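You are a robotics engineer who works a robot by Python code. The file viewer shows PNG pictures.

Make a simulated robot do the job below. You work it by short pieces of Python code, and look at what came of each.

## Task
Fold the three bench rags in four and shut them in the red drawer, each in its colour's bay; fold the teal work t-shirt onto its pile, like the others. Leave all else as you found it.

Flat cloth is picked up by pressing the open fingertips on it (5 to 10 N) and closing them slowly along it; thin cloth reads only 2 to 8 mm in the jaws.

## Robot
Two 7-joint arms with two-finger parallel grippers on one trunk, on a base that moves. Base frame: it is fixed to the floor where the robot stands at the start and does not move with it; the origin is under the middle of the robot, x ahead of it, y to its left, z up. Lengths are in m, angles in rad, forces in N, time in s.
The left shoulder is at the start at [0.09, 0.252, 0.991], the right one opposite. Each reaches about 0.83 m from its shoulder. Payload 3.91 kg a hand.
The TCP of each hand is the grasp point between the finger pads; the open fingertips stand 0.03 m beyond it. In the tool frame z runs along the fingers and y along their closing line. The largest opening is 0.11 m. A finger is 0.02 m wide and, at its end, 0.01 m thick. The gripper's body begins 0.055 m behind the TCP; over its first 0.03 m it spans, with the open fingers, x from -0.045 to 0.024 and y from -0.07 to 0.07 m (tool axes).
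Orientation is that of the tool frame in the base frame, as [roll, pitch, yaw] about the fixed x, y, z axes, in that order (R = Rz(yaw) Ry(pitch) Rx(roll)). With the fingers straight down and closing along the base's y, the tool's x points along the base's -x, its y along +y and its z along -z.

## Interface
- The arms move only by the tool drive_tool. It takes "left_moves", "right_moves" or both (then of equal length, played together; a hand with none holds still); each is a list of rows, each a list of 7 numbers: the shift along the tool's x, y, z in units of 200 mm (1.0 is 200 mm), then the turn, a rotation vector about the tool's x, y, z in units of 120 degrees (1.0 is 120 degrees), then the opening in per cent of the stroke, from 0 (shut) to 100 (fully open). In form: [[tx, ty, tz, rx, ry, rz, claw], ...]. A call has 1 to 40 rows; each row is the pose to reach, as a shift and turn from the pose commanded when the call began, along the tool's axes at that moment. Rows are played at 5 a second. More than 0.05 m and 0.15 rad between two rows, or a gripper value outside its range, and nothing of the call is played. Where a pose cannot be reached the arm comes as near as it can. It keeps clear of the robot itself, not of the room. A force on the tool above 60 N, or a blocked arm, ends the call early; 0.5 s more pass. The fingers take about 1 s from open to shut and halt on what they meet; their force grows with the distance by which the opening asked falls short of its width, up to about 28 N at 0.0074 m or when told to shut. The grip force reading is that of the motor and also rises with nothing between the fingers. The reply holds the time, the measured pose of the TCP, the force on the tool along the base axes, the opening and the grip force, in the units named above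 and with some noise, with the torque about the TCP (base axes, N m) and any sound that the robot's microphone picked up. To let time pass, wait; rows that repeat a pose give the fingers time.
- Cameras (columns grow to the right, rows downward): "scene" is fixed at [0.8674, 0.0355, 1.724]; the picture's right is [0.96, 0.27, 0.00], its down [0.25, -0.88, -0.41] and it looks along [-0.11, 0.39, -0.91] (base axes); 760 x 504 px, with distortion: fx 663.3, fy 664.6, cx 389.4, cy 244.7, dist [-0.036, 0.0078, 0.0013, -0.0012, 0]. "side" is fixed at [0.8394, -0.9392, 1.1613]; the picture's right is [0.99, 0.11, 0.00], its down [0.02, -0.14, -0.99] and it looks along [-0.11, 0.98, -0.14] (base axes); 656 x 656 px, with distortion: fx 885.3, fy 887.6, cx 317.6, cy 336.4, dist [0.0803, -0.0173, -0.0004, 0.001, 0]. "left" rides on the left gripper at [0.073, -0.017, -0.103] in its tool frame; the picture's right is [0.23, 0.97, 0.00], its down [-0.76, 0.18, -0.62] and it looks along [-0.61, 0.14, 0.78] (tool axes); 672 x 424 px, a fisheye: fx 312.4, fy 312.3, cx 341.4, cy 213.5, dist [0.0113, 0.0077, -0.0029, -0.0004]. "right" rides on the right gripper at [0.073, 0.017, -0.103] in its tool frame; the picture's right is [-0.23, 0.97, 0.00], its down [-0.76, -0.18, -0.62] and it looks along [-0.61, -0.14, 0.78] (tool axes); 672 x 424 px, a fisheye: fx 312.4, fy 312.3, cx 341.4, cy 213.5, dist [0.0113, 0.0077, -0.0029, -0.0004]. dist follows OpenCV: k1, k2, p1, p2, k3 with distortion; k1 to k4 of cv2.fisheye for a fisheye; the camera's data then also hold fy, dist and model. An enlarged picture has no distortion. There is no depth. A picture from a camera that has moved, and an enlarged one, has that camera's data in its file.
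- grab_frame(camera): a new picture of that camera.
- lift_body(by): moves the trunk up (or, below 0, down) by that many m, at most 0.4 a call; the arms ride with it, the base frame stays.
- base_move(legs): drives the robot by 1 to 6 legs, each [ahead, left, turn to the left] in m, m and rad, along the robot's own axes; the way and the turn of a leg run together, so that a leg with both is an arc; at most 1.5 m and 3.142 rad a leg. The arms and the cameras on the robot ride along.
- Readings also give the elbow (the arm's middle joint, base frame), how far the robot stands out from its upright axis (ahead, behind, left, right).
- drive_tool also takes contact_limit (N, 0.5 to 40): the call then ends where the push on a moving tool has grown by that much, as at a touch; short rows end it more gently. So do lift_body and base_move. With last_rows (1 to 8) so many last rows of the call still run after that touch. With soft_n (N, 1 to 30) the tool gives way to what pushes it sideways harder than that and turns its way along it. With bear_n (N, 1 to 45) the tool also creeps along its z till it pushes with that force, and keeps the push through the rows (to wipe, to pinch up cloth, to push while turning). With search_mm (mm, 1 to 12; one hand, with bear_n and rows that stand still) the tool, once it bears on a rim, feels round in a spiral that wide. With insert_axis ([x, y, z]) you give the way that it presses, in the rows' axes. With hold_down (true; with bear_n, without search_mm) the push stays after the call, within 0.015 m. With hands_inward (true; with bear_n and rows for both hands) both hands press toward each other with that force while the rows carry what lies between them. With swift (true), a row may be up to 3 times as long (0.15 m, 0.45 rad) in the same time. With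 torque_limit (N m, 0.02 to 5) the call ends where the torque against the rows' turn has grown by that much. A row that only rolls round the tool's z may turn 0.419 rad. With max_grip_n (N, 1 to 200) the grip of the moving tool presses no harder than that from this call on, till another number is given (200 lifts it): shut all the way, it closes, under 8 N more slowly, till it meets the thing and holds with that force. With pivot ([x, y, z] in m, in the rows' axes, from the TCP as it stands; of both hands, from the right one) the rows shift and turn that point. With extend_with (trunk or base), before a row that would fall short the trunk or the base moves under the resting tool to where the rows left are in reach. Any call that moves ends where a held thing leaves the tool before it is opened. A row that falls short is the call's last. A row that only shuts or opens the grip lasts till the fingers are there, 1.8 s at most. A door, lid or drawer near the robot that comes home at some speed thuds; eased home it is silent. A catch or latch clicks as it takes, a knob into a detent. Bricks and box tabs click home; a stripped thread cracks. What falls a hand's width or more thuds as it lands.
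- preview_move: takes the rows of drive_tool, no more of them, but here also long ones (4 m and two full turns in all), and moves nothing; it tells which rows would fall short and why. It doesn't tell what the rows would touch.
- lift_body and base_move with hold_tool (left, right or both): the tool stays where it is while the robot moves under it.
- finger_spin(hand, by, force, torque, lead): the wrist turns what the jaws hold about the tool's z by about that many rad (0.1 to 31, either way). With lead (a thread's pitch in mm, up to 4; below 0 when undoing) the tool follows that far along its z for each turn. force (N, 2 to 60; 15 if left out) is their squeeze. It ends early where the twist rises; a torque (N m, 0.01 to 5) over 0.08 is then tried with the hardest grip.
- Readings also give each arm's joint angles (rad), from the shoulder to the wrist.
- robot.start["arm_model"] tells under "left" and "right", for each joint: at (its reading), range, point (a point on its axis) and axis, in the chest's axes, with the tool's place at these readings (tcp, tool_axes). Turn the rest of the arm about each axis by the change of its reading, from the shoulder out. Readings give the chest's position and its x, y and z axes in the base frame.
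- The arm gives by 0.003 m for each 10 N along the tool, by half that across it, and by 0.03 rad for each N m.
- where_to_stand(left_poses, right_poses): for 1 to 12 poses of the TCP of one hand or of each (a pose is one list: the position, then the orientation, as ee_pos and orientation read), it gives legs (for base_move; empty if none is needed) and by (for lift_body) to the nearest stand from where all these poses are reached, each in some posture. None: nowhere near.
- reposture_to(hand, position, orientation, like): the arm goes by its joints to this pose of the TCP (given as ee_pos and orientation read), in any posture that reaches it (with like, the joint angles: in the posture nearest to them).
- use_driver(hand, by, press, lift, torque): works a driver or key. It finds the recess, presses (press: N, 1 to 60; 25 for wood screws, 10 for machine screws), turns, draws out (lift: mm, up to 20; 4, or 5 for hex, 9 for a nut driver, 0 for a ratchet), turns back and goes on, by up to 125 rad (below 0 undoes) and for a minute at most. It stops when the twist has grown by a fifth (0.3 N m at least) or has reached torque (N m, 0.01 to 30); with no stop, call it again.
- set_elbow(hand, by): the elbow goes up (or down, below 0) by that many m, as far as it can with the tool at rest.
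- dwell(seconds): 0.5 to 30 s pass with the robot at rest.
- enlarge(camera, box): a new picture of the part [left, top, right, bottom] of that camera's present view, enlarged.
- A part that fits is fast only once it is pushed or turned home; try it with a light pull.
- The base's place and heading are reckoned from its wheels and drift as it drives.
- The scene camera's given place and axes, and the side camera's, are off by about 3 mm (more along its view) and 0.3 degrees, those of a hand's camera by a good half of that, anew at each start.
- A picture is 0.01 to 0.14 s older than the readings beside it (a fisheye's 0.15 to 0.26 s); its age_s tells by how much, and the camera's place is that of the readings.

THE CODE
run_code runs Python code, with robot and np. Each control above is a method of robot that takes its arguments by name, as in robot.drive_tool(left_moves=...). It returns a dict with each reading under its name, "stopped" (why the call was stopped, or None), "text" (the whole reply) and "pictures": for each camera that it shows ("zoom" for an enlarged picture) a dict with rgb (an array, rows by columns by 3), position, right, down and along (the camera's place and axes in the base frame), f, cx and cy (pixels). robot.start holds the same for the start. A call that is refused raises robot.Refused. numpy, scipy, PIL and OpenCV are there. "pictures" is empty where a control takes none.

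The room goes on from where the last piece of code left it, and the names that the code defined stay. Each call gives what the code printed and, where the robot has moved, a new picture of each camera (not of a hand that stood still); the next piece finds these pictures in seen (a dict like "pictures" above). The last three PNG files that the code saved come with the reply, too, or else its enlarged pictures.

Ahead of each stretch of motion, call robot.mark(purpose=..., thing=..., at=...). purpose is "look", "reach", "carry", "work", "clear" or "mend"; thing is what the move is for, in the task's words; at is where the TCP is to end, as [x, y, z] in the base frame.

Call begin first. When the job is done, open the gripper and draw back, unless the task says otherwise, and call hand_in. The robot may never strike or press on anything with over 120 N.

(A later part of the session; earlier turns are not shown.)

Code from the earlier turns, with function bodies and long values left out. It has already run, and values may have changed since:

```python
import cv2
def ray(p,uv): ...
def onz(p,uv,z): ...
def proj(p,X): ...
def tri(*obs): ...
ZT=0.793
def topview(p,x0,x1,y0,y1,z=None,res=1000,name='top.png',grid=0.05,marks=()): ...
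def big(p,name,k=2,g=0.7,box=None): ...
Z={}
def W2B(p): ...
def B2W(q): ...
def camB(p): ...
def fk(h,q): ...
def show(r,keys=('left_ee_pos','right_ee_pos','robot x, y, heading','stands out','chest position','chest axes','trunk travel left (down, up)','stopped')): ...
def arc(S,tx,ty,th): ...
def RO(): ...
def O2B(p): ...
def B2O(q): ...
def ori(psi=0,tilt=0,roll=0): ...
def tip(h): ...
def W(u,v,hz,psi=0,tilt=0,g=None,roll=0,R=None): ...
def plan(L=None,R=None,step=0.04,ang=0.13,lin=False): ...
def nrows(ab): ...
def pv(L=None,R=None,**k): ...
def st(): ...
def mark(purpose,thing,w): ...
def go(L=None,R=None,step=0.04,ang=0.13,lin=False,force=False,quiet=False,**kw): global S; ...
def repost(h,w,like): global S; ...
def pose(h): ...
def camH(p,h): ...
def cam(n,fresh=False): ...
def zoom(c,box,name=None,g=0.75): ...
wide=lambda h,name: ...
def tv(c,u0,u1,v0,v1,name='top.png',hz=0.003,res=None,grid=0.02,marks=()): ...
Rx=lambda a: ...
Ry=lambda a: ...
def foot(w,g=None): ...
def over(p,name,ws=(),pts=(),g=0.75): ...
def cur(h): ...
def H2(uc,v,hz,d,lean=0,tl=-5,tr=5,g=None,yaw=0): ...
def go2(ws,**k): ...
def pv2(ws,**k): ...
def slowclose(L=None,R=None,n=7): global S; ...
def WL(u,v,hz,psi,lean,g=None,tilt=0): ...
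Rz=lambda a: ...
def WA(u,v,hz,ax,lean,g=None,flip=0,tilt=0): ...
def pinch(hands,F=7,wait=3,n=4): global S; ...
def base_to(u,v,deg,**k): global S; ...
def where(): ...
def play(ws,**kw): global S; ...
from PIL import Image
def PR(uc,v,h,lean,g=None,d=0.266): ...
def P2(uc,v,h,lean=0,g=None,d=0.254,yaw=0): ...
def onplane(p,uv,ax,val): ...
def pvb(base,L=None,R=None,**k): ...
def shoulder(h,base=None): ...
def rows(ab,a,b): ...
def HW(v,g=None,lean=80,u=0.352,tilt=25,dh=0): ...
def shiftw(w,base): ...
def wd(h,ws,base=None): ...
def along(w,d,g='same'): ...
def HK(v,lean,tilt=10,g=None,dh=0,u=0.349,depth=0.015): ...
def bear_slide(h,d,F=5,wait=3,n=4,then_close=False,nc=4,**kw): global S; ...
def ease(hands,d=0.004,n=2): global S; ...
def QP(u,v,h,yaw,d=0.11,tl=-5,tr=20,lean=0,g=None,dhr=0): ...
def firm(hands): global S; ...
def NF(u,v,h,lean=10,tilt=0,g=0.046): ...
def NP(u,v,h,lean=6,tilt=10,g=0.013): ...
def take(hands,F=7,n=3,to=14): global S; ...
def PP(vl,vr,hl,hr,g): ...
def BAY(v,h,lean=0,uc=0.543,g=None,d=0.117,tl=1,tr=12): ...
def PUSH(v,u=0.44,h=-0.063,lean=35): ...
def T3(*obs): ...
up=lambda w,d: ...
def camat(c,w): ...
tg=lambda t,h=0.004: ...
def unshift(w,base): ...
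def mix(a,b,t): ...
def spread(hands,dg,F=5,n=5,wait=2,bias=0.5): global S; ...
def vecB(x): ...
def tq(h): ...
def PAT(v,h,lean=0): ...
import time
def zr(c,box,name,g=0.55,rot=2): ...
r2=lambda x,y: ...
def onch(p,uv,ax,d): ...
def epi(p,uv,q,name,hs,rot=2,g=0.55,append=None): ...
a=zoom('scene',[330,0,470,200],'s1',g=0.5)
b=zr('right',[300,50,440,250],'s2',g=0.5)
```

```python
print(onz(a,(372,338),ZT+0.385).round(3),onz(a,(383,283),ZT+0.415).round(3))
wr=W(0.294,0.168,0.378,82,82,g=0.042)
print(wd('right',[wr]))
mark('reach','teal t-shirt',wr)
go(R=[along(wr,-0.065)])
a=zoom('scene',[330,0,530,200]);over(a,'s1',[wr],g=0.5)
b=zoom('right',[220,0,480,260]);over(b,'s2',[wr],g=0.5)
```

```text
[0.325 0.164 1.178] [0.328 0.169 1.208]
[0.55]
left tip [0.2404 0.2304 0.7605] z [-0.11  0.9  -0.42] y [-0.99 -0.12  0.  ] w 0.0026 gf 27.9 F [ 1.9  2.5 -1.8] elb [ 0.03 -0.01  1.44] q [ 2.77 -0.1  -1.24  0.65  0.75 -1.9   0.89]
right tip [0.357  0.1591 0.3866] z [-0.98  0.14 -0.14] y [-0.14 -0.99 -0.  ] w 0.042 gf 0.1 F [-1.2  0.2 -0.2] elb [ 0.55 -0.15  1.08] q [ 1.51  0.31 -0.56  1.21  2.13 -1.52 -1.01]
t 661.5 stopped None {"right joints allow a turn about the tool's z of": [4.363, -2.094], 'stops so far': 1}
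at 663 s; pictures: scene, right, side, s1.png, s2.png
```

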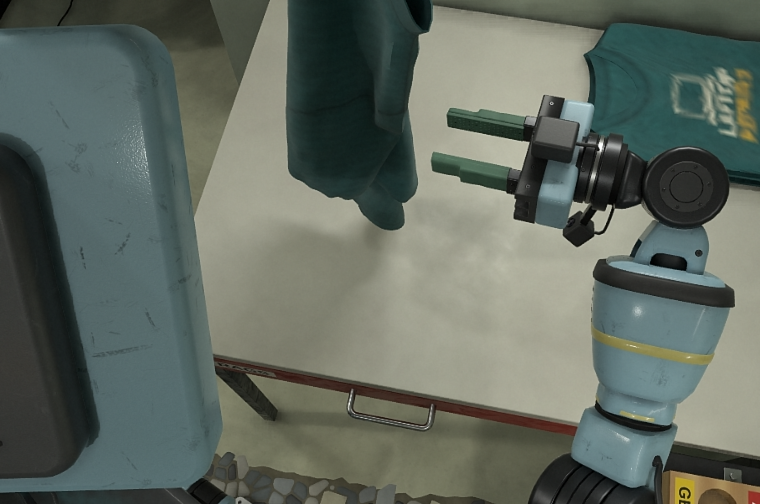

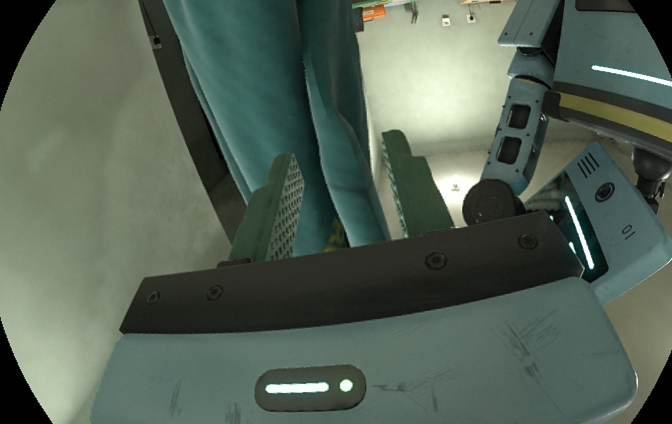

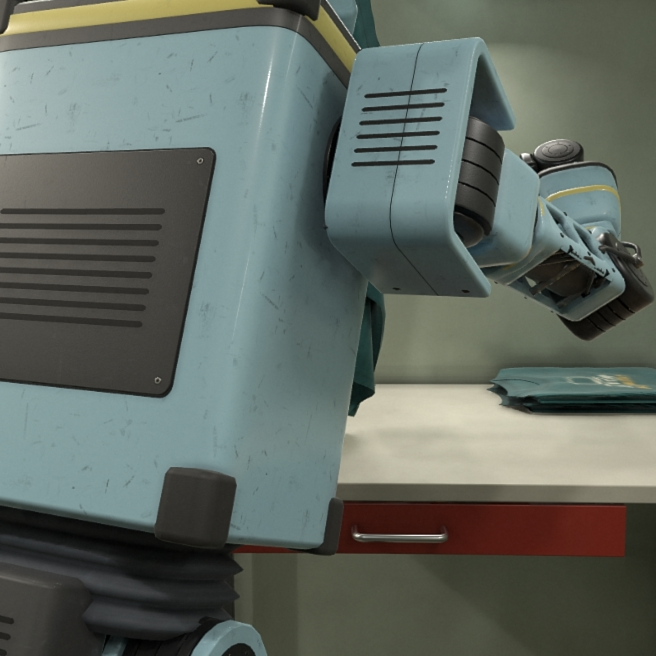

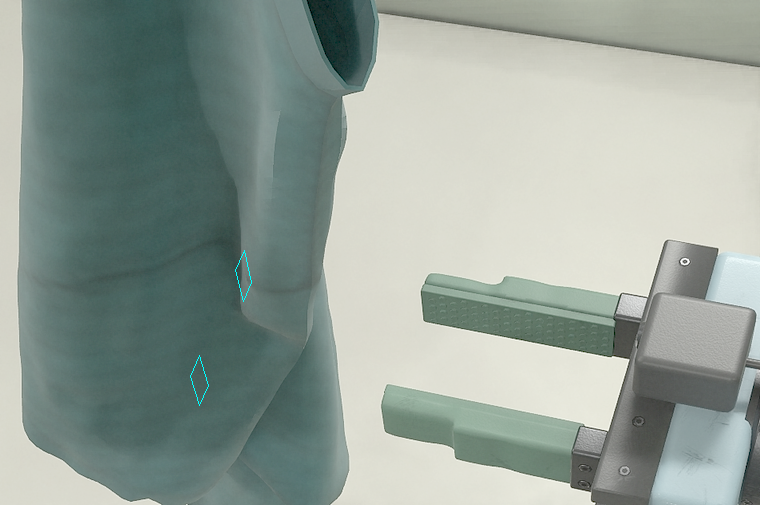

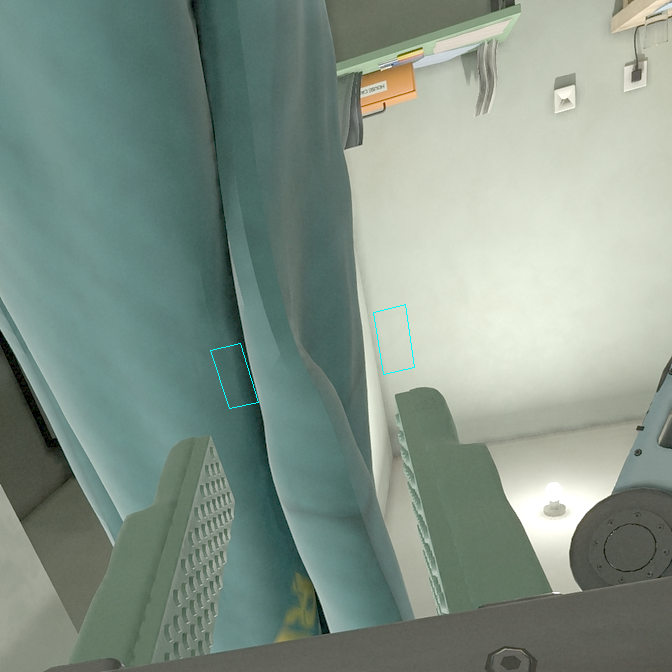

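```python
k1=T3((a,(315,288)),(b,(362,515)));k2=T3((a,(305,342)),(b,(300,358)));print(k1,k2)
u0=k2[0][0]
assert 0.31<u0<0.34
wr=W(u0-0.023,0.168,0.378,82,82,g=0.042)
go(R=[wr,(wr[0],wr[1],0.)],step=0.025)
b=zoom('right',[220,0,480,260],'s2',g=0.5)
```

```text
(array([0.33  , 0.1593, 0.42  ]), [0.0043, 0.0043]) (array([0.3262, 0.1673, 0.3721]), [0.0036, 0.0036])
left tip [0.2402 0.2305 0.7606] z [-0.11  0.9  -0.42] y [-0.99 -0.12  0.  ] w 0.0026 gf 27.5 F [ 1.9  2.8 -1.9] elb [ 0.03 -0.01  1.44] q [ 2.77 -0.1  -1.24  0.66  0.75 -1.9   0.9 ]
right tip [0.3037 0.1684 0.3783] z [-0.98  0.15 -0.14] y [-0.15 -0.99  0.  ] w 0.0026 gf 28.2 F [-0.9  0.4 -0.3] elb [ 0.53 -0.14  1.06] q [ 1.48  0.25 -0.61  1.29  2.09 -1.4  -0.98]
t 664.6 stopped None {"right joints allow a turn about the tool's z of": [4.363, -2.094], 'stops so far': 1}
at 666 s; pictures: scene, right, side, s2.png
```

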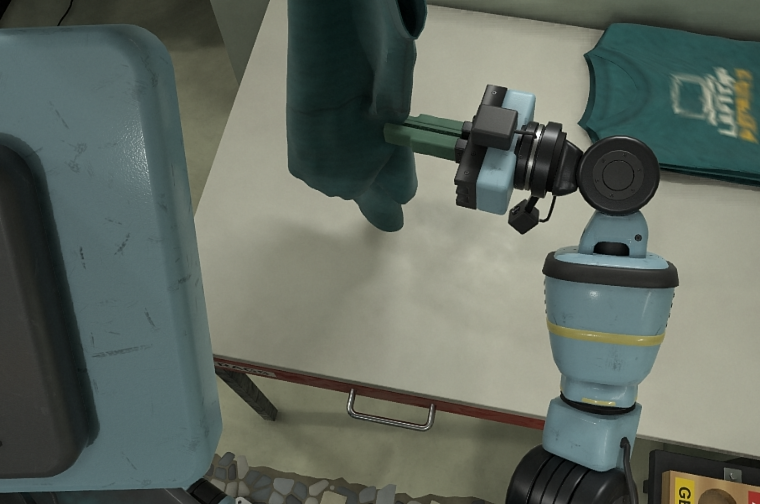

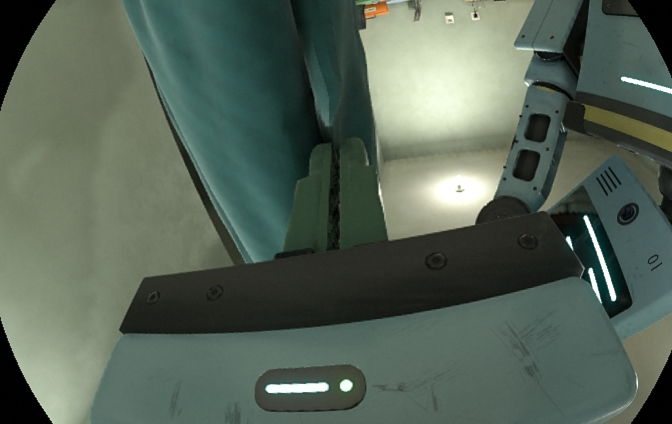

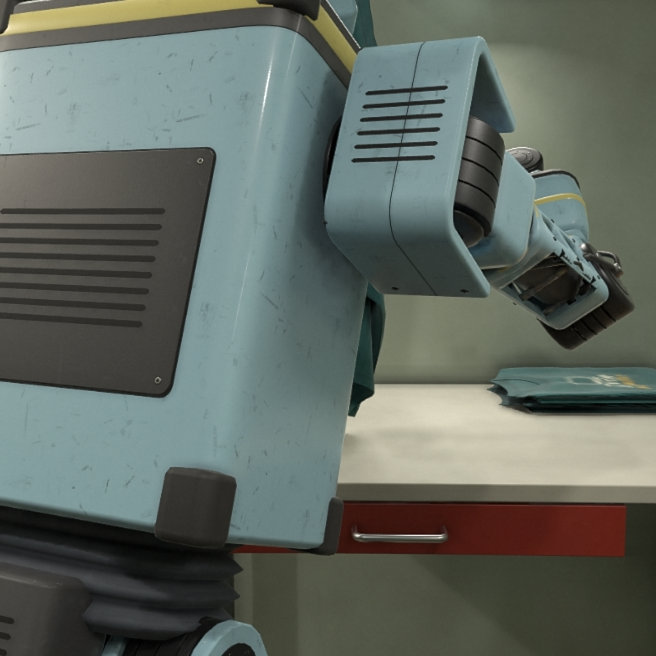

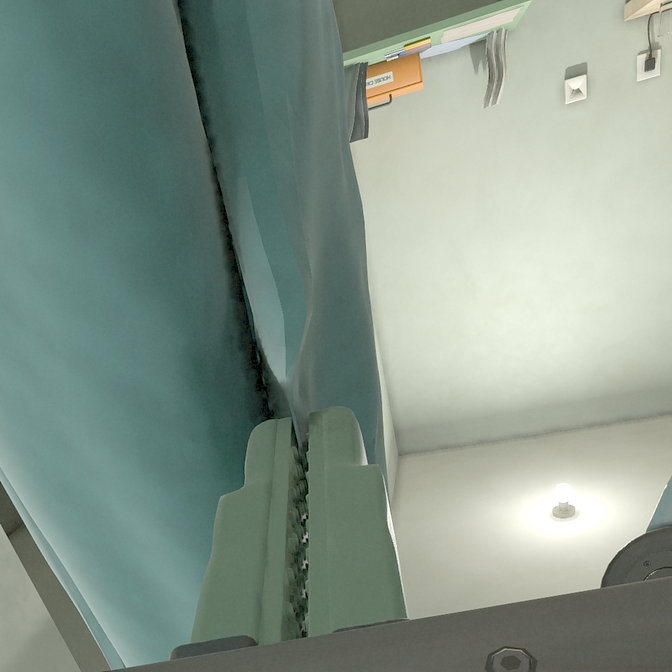

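```python
pr=cam('right',True);ps=cam('scene',True)
print(proj(pr,np.array(ps['position'])))
b=zr('right',[470,100,672,400],'s1',g=0.6)
over(pr,'s2',[],[np.array(ps['position'])])
```

```text
[[612.3594 475.8807]]
at 666 s; pictures: s1.png, s2.png
```

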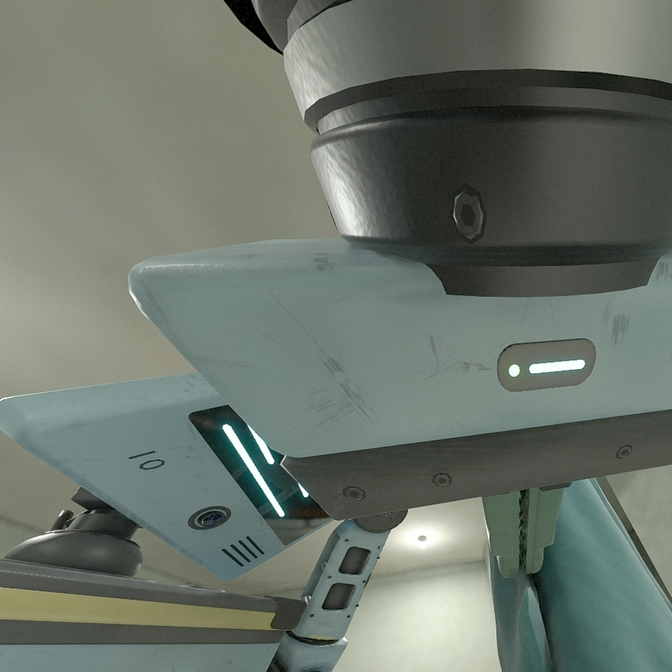

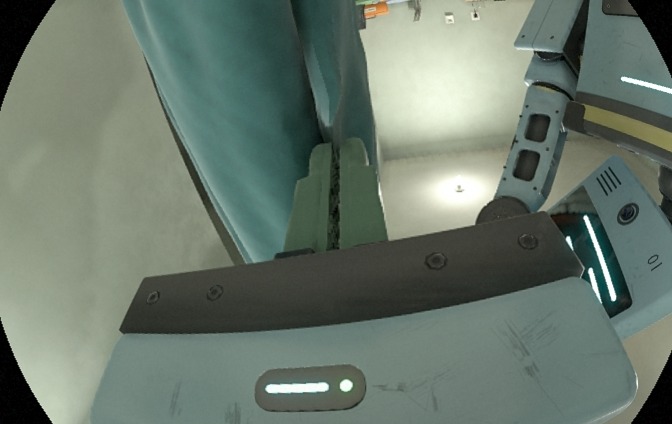

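```python
B=(0.27,-0.43,0)
def SP(v,h,lean,d=0.41,uc=0.30,tl=0,tr=0,g=None): return H2(uc,v,h,d,lean,tl=tl,tr=tr,g=g)
path=[SP(0.0,0.74,55,tl=10,tr=15),SP(-0.035,0.60,45,tl=5,tr=10),SP(-0.035,0.36,20),SP(0.2,0.33,45),SP(0.39,0.36,72),SP(0.25,0.30,65),SP(0.12,0.2,55),SP(0.05,0.015,45)]
print(wd('left',[p[0] for p in path],B),wd('right',[p[1] for p in path],B))
for p in path: print(pvb(B,[p[0]],[p[1]]))
```

```text
[0.513, 0.412, 0.33, 0.441, 0.567, 0.438, 0.336, 0.363] [0.513, 0.408, 0.321, 0.435, 0.562, 0.431, 0.328, 0.355]
(15, 'every row is in reach')
(16, 'every row is in reach')
(17, 'every row is in reach')
(16, 'every row is in reach')
(16, 'every row is in reach')
(15, 'every row is in reach')
(15, 'every row is in reach')
(19, "left hand would fall short: row 4, 5, 6, 7, 8, 9, 10, 11, 12, 13, 14, 15, 16, 17, 18, 19 (row 4: the arm would meet the robot's body; short by 0.018 m and 0.052 rad; another posture of the arm reaches the last pose; with extend_with the robot looks for a place from which the rows are in reach)")
at 666 s; pictures: scene, side
```

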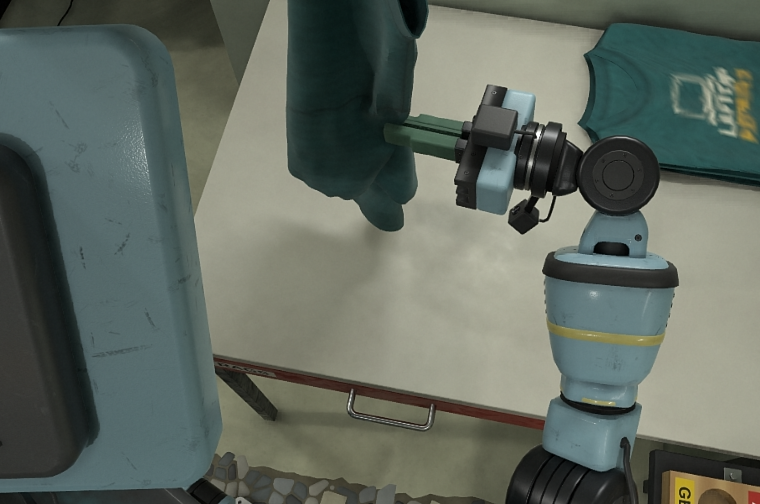

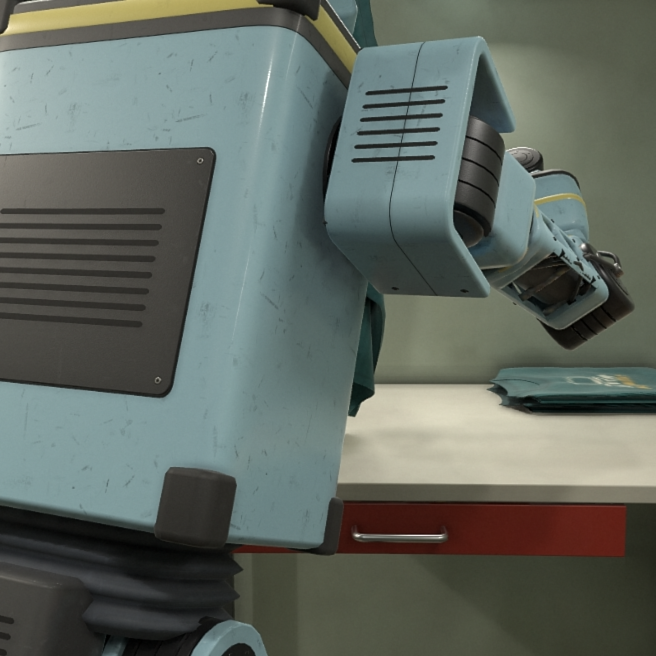

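```python
p0=SP(0.02,0.745,55,d=0.40,tl=10,tr=15)
mark('work','teal t-shirt',p0[1])
base_to(0.27,-0.43,0)
st()
l0,r0=cur('left'),cur('right')
l0=(l0[0],l0[1],None);r0=(r0[0],r0[1],None)
lm=mix(l0,p0[0],0.5);rm=mix(r0,p0[1],0.5);rm=(rm[0]+np.array([0.05,0,-0.04]),rm[1],None)
print(np.linalg.norm((lm[0]+0.03*lm[1][:,2])-(rm[0]+0.03*rm[1][:,2])))
print(pv([lm,p0[0]],[rm,p0[1]]))
```

```text
base [ 0.274 -0.434  0.396] None None
left tip [0.1676 0.129  0.7607] z [-0.48  0.77 -0.42] y [-0.85 -0.53  0.  ] w 0.0026 gf 28.3 F [ 0.5  3.  -2.1] elb [ 0.08 -0.17  1.43] q [ 2.77 -0.1  -1.24  0.66  0.75 -1.9   0.9 ]
right tip [0.252  0.1032 0.3785] z [-0.95 -0.28 -0.14] y [ 0.28 -0.96  0.  ] w 0.0026 gf 27.7 F [-1.  -0.2 -0.2] elb [ 0.59 -0.08  1.06] q [ 1.48  0.25 -0.61  1.29  2.09 -1.4  -0.98]
t 668.5 stopped None {'stops so far': 1}
0.3751692153890595
(15, 'every row is in reach')
at 669 s; pictures: scene, right, left, side
```

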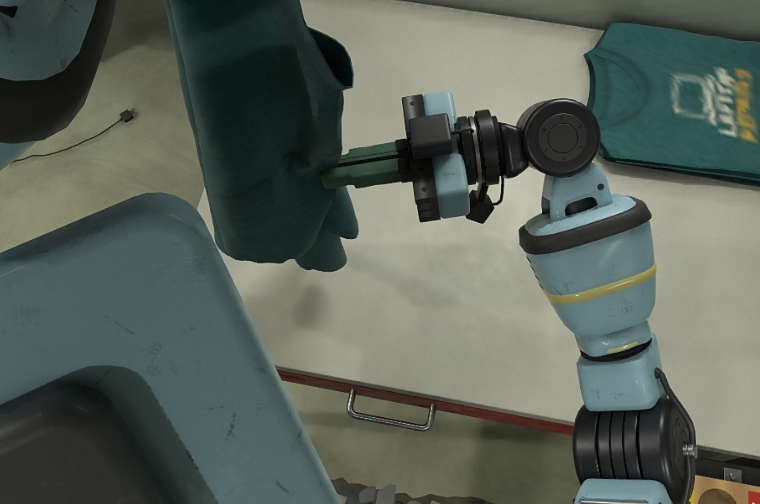

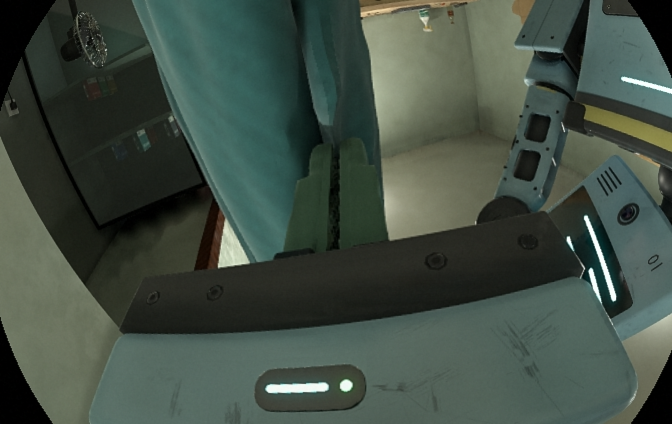

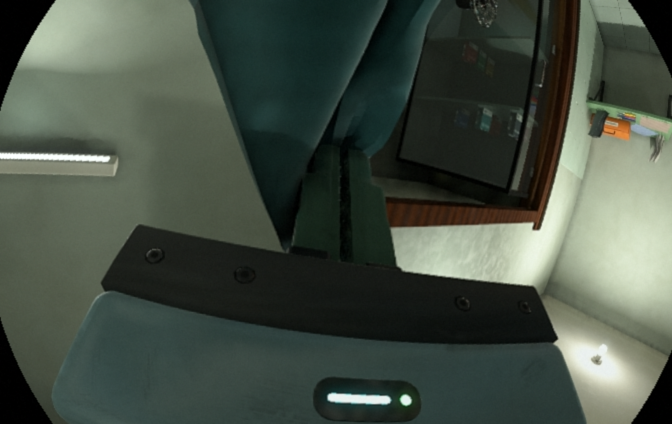

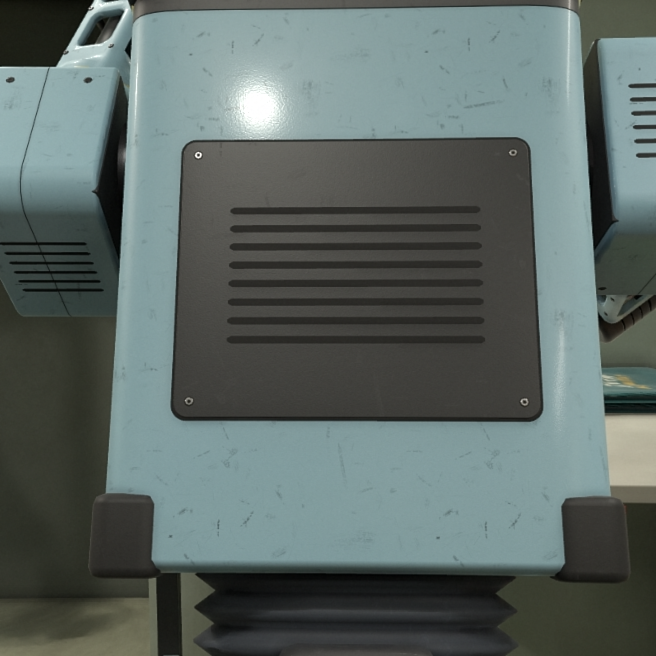

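```python
go([lm,p0[0]],[rm,p0[1]],step=0.035)
time.sleep(1.5)
zr('left',[100,0,572,300],'s1',rot=0,g=0.6);zr('right',[100,0,572,300],'s2',rot=0,g=0.6);
```

```text
left tip [0.0985 0.0193 0.7456] z [ 0.17  0.81 -0.57] y [-0.    0.58  0.82] w 0.0026 gf 27.7 F [ 1.1  0.2 -0.3] elb [-0.13 -0.18  1.41] q [ 2.73  0.52 -1.    1.38  1.44 -1.89 -0.75]
right tip [0.4992 0.0195 0.7447] z [-0.26  0.79 -0.55] y [-0.   -0.57 -0.82] w 0.0026 gf 27.7 F [-0.7 -0.  -0.4] elb [ 0.69 -0.18  1.39] q [ 2.67  0.62 -0.9   1.4   1.48 -1.89 -0.83]
t 675.9 stopped None {"left joints allow a turn about the tool's z of": [2.094, -3.665], "right joints allow a turn about the tool's z of": [3.84, -2.094], 'stops so far': 1}
at 679 s; pictures: scene, right, left, side, s1.png, s2.png
```

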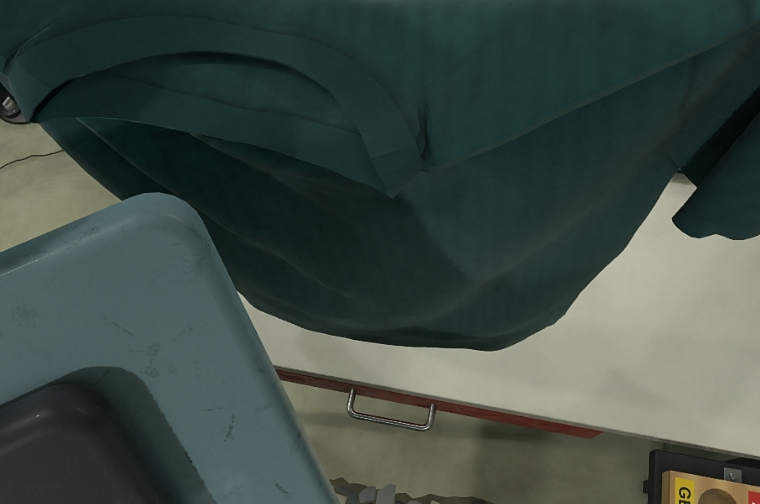

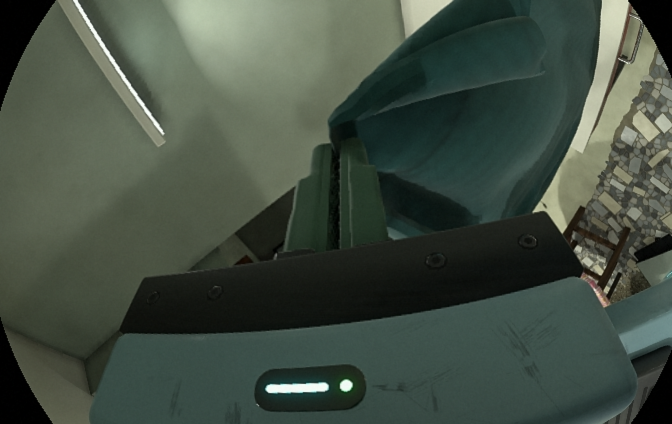

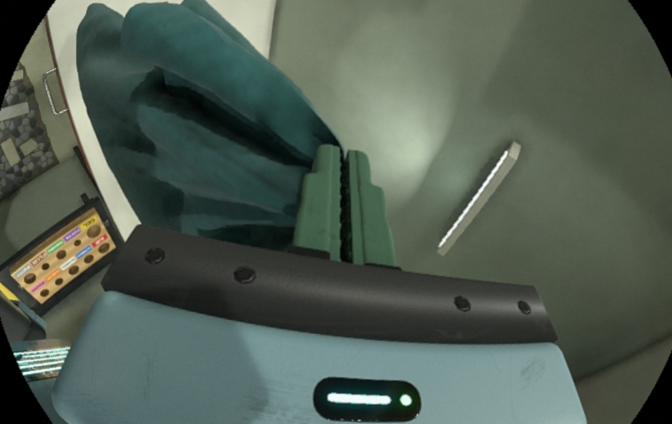

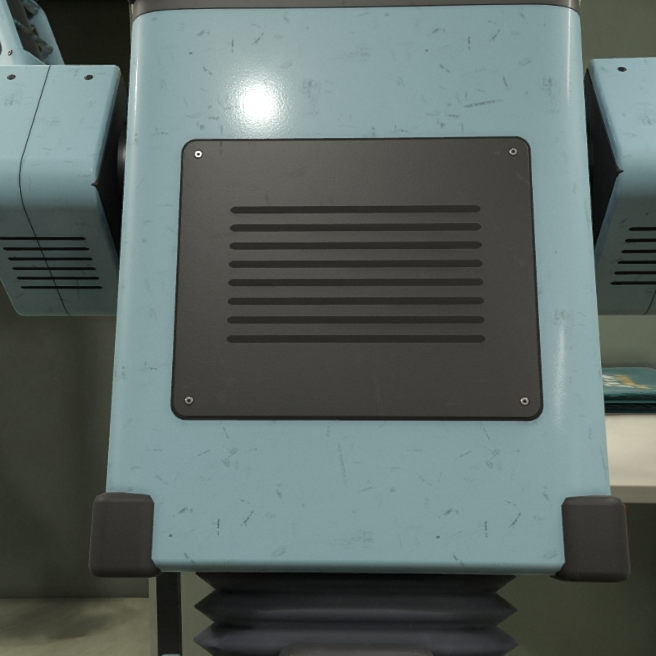

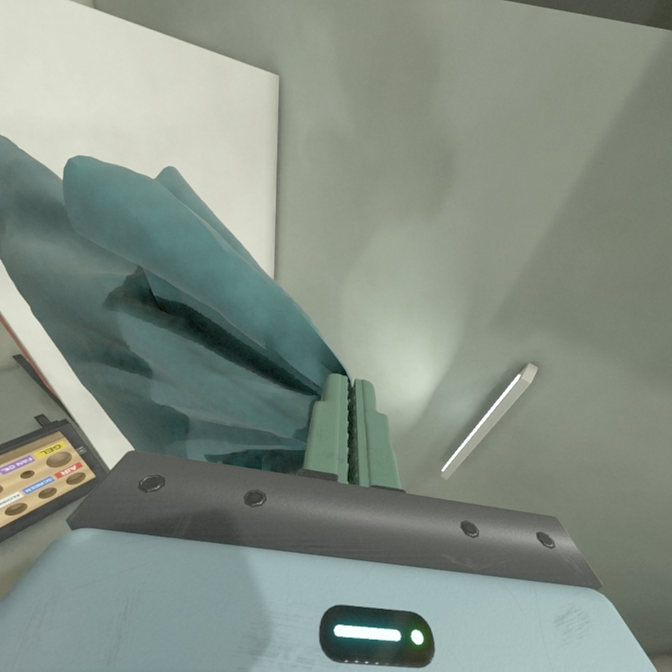

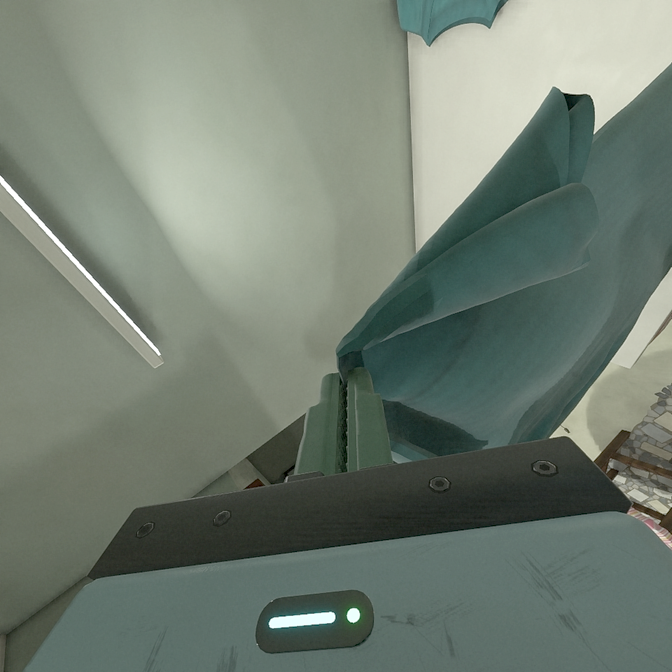

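```python
p1=SP(0.01,0.735,55,d=0.465,tl=10,tr=15)
mark('work','teal t-shirt',p1[1])
go([p1[0]],[p1[1]],step=0.004,contact_limit=1.5)
print(np.linalg.norm(tip('left')-tip('right')))
```

```text
left tip [0.068  0.0102 0.7349] z [ 0.17  0.81 -0.57] y [-0.    0.58  0.82] w 0.0026 gf 27.8 F [ 1.  -0.2 -0.6] elb [-0.15 -0.19  1.4 ] q [ 2.7   0.6  -0.96  1.46  1.47 -1.91 -0.76]
right tip [0.5319 0.0103 0.7351] z [-0.26  0.79 -0.55] y [-0.   -0.57 -0.82] w 0.0026 gf 28.3 F [-1.   0.1 -1. ] elb [ 0.72 -0.19  1.38] q [ 2.65  0.7  -0.87  1.46  1.51 -1.91 -0.86]
t 682.3 stopped None {"left joints allow a turn about the tool's z of": [2.094, -3.665], "right joints allow a turn about the tool's z of": [3.84, -2.094], 'stops so far': 1}
0.4638773163558806
at 683 s; pictures: scene, right, left, side
```

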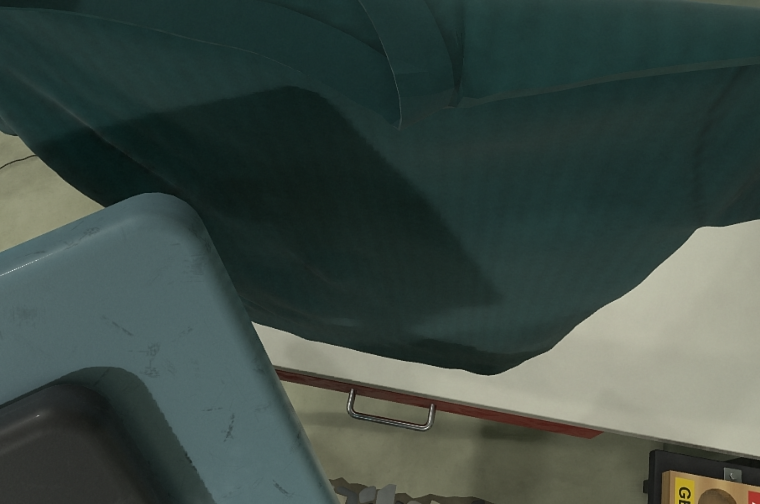

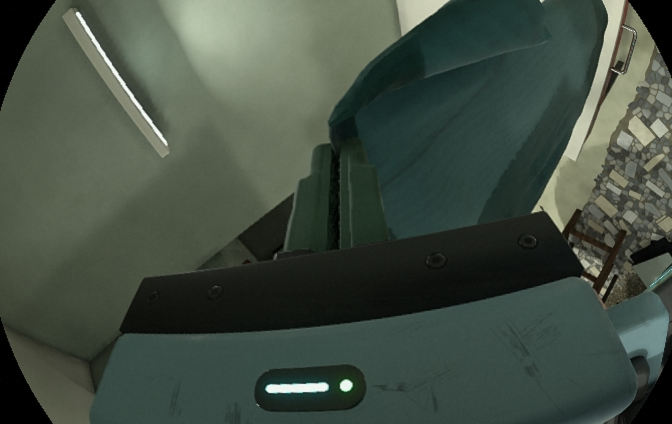

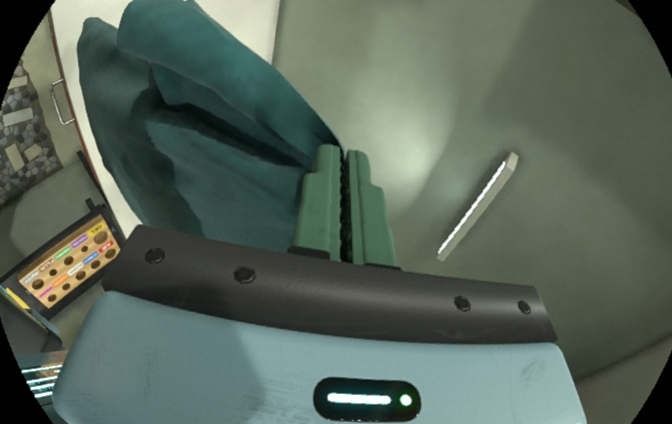

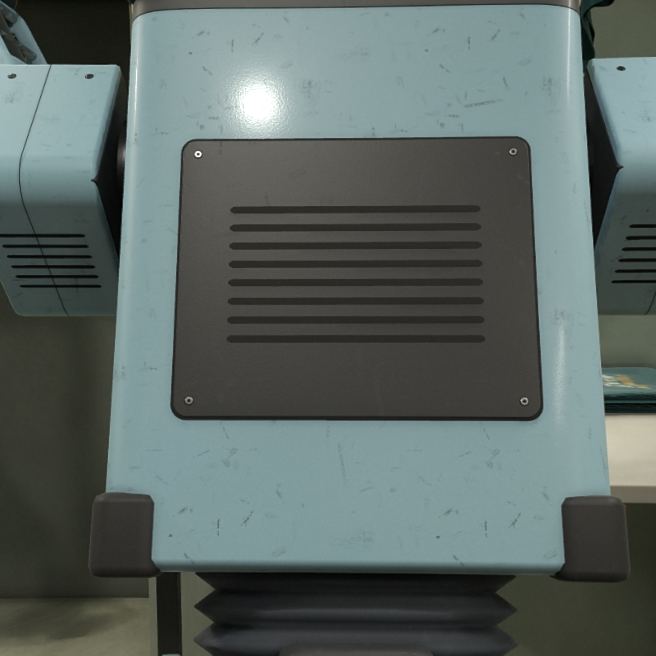

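```python
time.sleep(1)
ps=cam('scene',True);pl=cam('left',True);pr=cam('right',True)
for h in (0.68,0.70,0.72,0.74): print(h,onz(ps,(400,128),ZT+h).round(3),onz(ps,(458,105),ZT+h).round(3),onz(ps,(748,68),ZT+h).round(3))
a=zoom('left',[40,0,340,280],'s1',g=0.55);b=zoom('right',[340,0,640,280],'s2',g=0.55)
Image.fromarray(np.clip((ps['rgb']/255.)**0.5*255,0,255).astype(np.uint8)).save('s3.png')
```

```text
0.68 [ 0.358 -0.026  1.473] [ 0.382 -0.009  1.473] [0.516 0.04  1.473]
0.7 [ 0.361 -0.04   1.493] [ 0.383 -0.024  1.493] [0.505 0.021 1.493]
0.72 [ 0.363 -0.053  1.513] [ 0.383 -0.038  1.513] [0.495 0.002 1.513]
0.74 [ 0.365 -0.066  1.533] [ 0.383 -0.053  1.533] [ 0.485 -0.016  1.533]
at 684 s; pictures: s1.png, s2.png, s3.png
```

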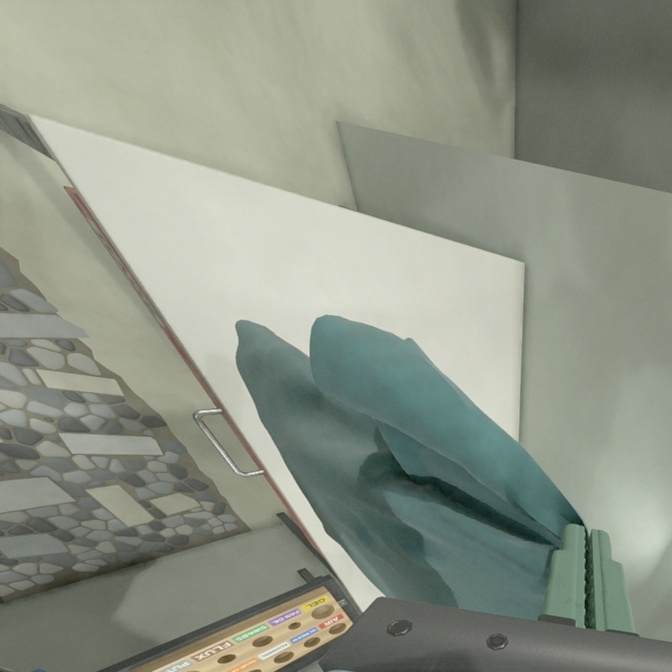

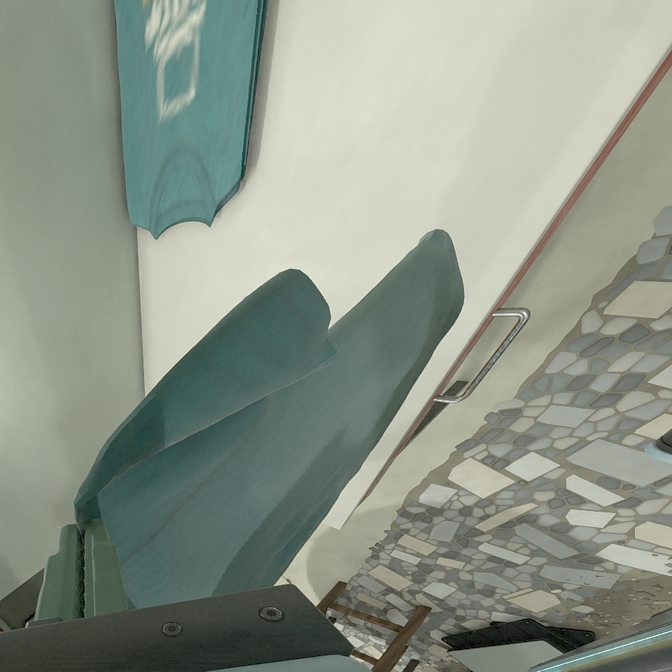

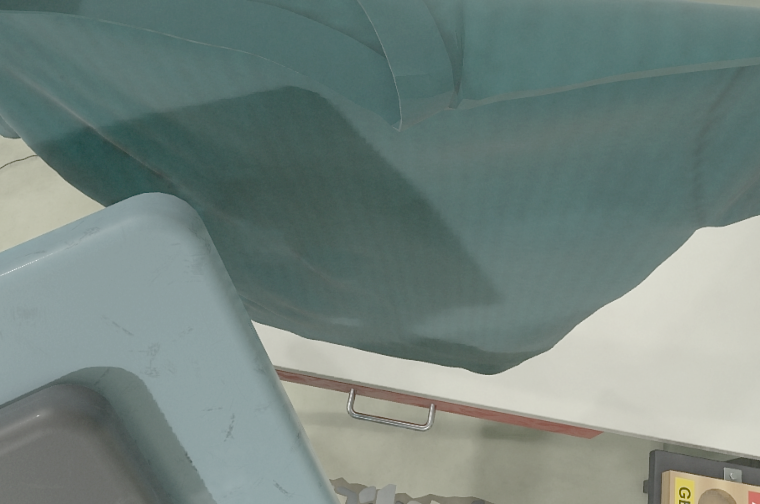

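```python
for x in [(492,373),(550,350),(575,328)]:
    print(x,T3((ps,x),(b,(437,232))),T3((ps,x),(b,(464,295))))
for h in (0.06,0.10,0.14): print(h,onz(b,(437,232),ZT+h).round(3),onz(b,(464,295),ZT+h).round(3),onz(a,(238,323),ZT+h).round(3),onz(ps,(492,373),ZT+h).round(3),onz(ps,(255,322),ZT+h).round(3))
```

```text
(492, 373) (array([ 0.497 ,  0.0999, -0.0823]), [0.0302, 0.0302]) (array([0.4734, 0.0175, 0.1248]), [0.0026, 0.0026])
(550, 350) (array([0.5355, 0.0606, 0.1506]), [0.0111, 0.0111]) (array([ 0.5113, -0.0009,  0.2899]), [0.0066, 0.0066])
(575, 328) (array([0.5461, 0.0526, 0.231 ]), [0.0012, 0.0012]) (array([ 0.5228, -0.0034,  0.3512]), [0.0149, 0.0149])
0.06 [0.518 0.095 0.853] [0.456 0.031 0.853] [0.136 0.049 0.853] [0.481 0.032 0.853] [0.153 0.041 0.853]
0.1 [0.525 0.085 0.893] [0.466 0.024 0.893] [0.127 0.041 0.893] [0.477 0.021 0.893] [0.164 0.03  0.893]
0.14 [0.532 0.075 0.933] [0.476 0.018 0.933] [0.118 0.033 0.933] [0.472 0.011 0.933] [0.175 0.019 0.933]
at 684 s; pictures: none, as the robot has not moved
```

```python
D=0.47
def SP(v,h,lean,d=D,uc=0.30,tl=5,tr=5,g=None): return H2(uc,v,h,d,lean,tl=tl,tr=tr,g=g)
path=[SP(0.0,0.68,52,tl=10,tr=13),SP(-0.05,0.62,45,tl=8,tr=10),SP(-0.078,0.55,35),SP(-0.07,0.38,18),SP(-0.01,0.33,15),SP(0.10,0.34,25),SP(0.20,0.35,35)]
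print(wd('left',[p[0] for p in path]),wd('right',[p[1] for p in path]),pv2(path))
mark('work','teal t-shirt',path[-1][1])
go2(path,step=0.03)
```

```text
[0.468, 0.419, 0.38, 0.313, 0.349, 0.416, 0.477] [0.472, 0.421, 0.38, 0.312, 0.348, 0.415, 0.476] (17, 'every row is in reach')
left tip [0.0634 0.201  0.3504] z [ 0.08  0.57 -0.82] y [0.01 0.82 0.58] w 0.0026 gf 28.3 F [ 0.3 -0.1 -0.6] elb [-0.18 -0.12  1.23] q [ 2.08  0.74 -1.35  1.64  1.27 -1.43 -0.71]
right tip [0.5336 0.2002 0.3506] z [-0.09  0.57 -0.81] y [ 0.   -0.82 -0.58] w 0.0026 gf 28.2 F [-0.5 -0.3 -0.6] elb [ 0.75 -0.14  1.23] q [ 2.09  0.84 -1.36  1.67  1.32 -1.4  -0.77]
t 689.1 stopped None {"left joints allow a turn about the tool's z of": [2.269, -4.014], "right joints allow a turn about the tool's z of": [3.84, -2.269], 'stops so far': 1}
at 690 s; pictures: scene, right, left, side
```

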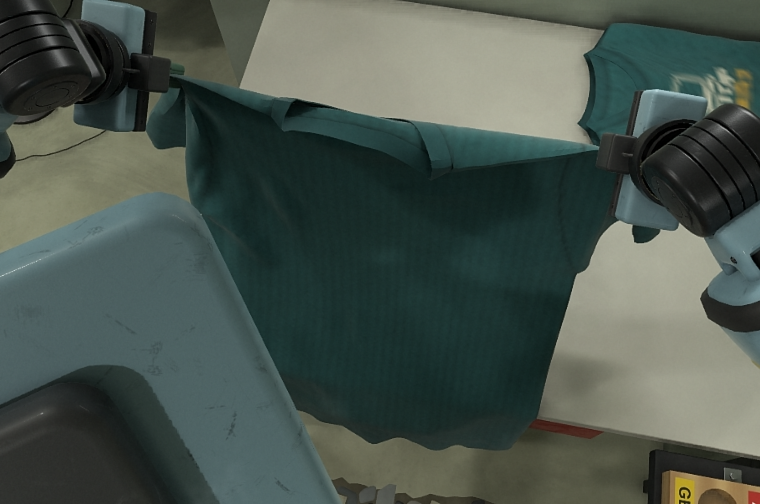

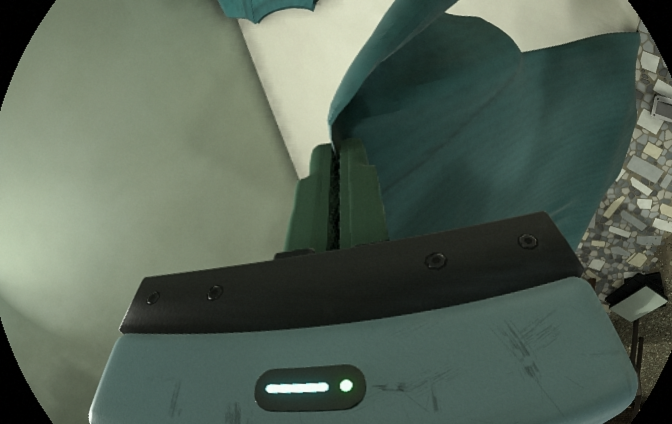

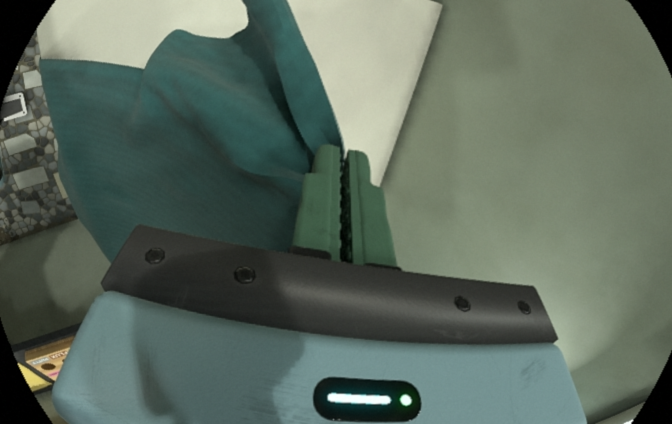

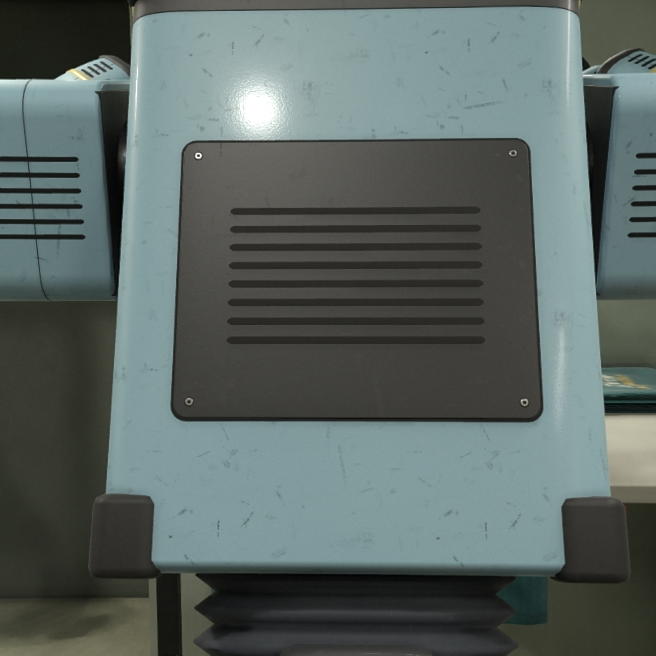

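```python
ps=cam('scene',True);pd=cam('side',True);pl=cam('left',True);pr=cam('right',True)
print('hem',onplane(pd,(546,622),1,-0.02),onplane(pd,(520,622),1,-0.02),T3((ps,(510,449)),(pd,(546,622))))
print('right edge at table',onplane(ps,(537,417),1,0.0),onplane(pr,(638,33),1,0.0),onplane(pl,(42,60),1,0.0))
print('armpit R',T3((ps,(577,273)),(pr,(522,52))))
a=zoom('scene',[140,50,680,330],'s1',g=0.5)
for n,x in [('ctR',(431,178)),('ctL',(284,131)),('seamR',(565,158)),('gR',(597,149)),('gL',(172,76))]:
    print(n,[onz(ps,x,ZT+h)[:2].round(3).tolist() for h in (0.33,0.35,0.37)])
```

```text
hem [ 0.5489 -0.02   -0.1793] [ 0.5146 -0.02   -0.1801] (array([ 0.5498, -0.024 , -0.1773]), [0.0018, 0.0018])
right edge at table [ 0.5587  0.     -0.0101] [0.5467 0.     0.0073] [0.0724 0.     0.0355]
armpit R (array([0.5495, 0.1338, 0.2009]), [0.0011, 0.0011])
ctR [[0.363, 0.153], [0.364, 0.141], [0.365, 0.13]]
ctL [[0.198, 0.181], [0.205, 0.168], [0.211, 0.156]]
seamR [[0.499, 0.204], [0.495, 0.191], [0.491, 0.177]]
gR [[0.532, 0.222], [0.527, 0.208], [0.522, 0.194]]
gL [[0.055, 0.229], [0.066, 0.215], [0.077, 0.201]]
at 691 s; pictures: s1.png
```

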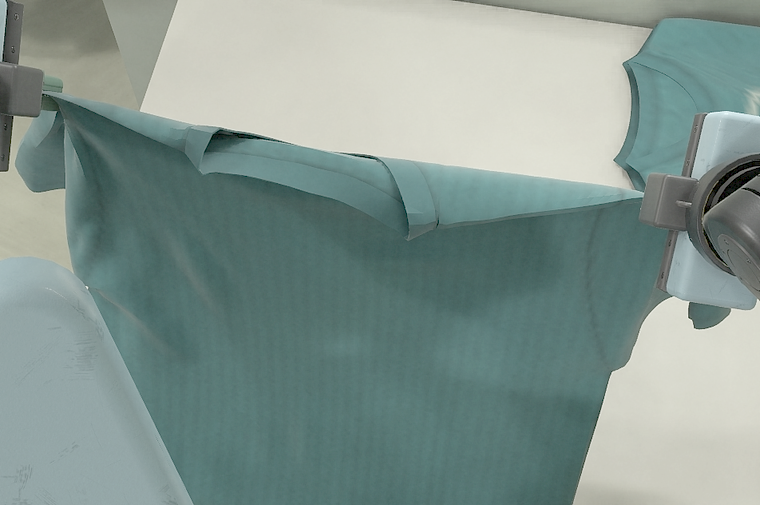

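```python
p=SP(0.335,0.36,55)
print(wd('left',[p[0]]),wd('right',[p[1]]))
mark('work','teal t-shirt',p[1])
go2([p],step=0.025)
ps=cam('scene',True);pd=cam('side',True)
a=zoom('scene',[250,300,600,470],'s1',g=0.5)
b=zoom('side',[480,480,656,656],'s2',g=0.5)
```

```text
[0.546] [0.545]
left tip [0.0654 0.3356 0.3597] z [ 0.09  0.82 -0.57] y [0.   0.57 0.82] w 0.0026 gf 28.0 F [ 0.6 -0.2 -0.5] elb [-0.14 -0.09  1.21] q [ 2.01  0.58 -1.39  1.28  0.99 -1.01 -0.8 ]
right tip [0.5354 0.3364 0.3589] z [-0.08  0.82 -0.57] y [-0.   -0.57 -0.82] w 0.0026 gf 28.0 F [-0.3  0.  -0.5] elb [ 0.7  -0.1   1.21] q [ 2.02  0.67 -1.4   1.31  1.04 -0.98 -0.86]
t 693.5 stopped None {"left joints allow a turn about the tool's z of": [2.269, -4.887], "right joints allow a turn about the tool's z of": [5.061, -2.269], 'stops so far': 1}
at 697 s; pictures: scene, right, left, side, s1.png, s2.png
```

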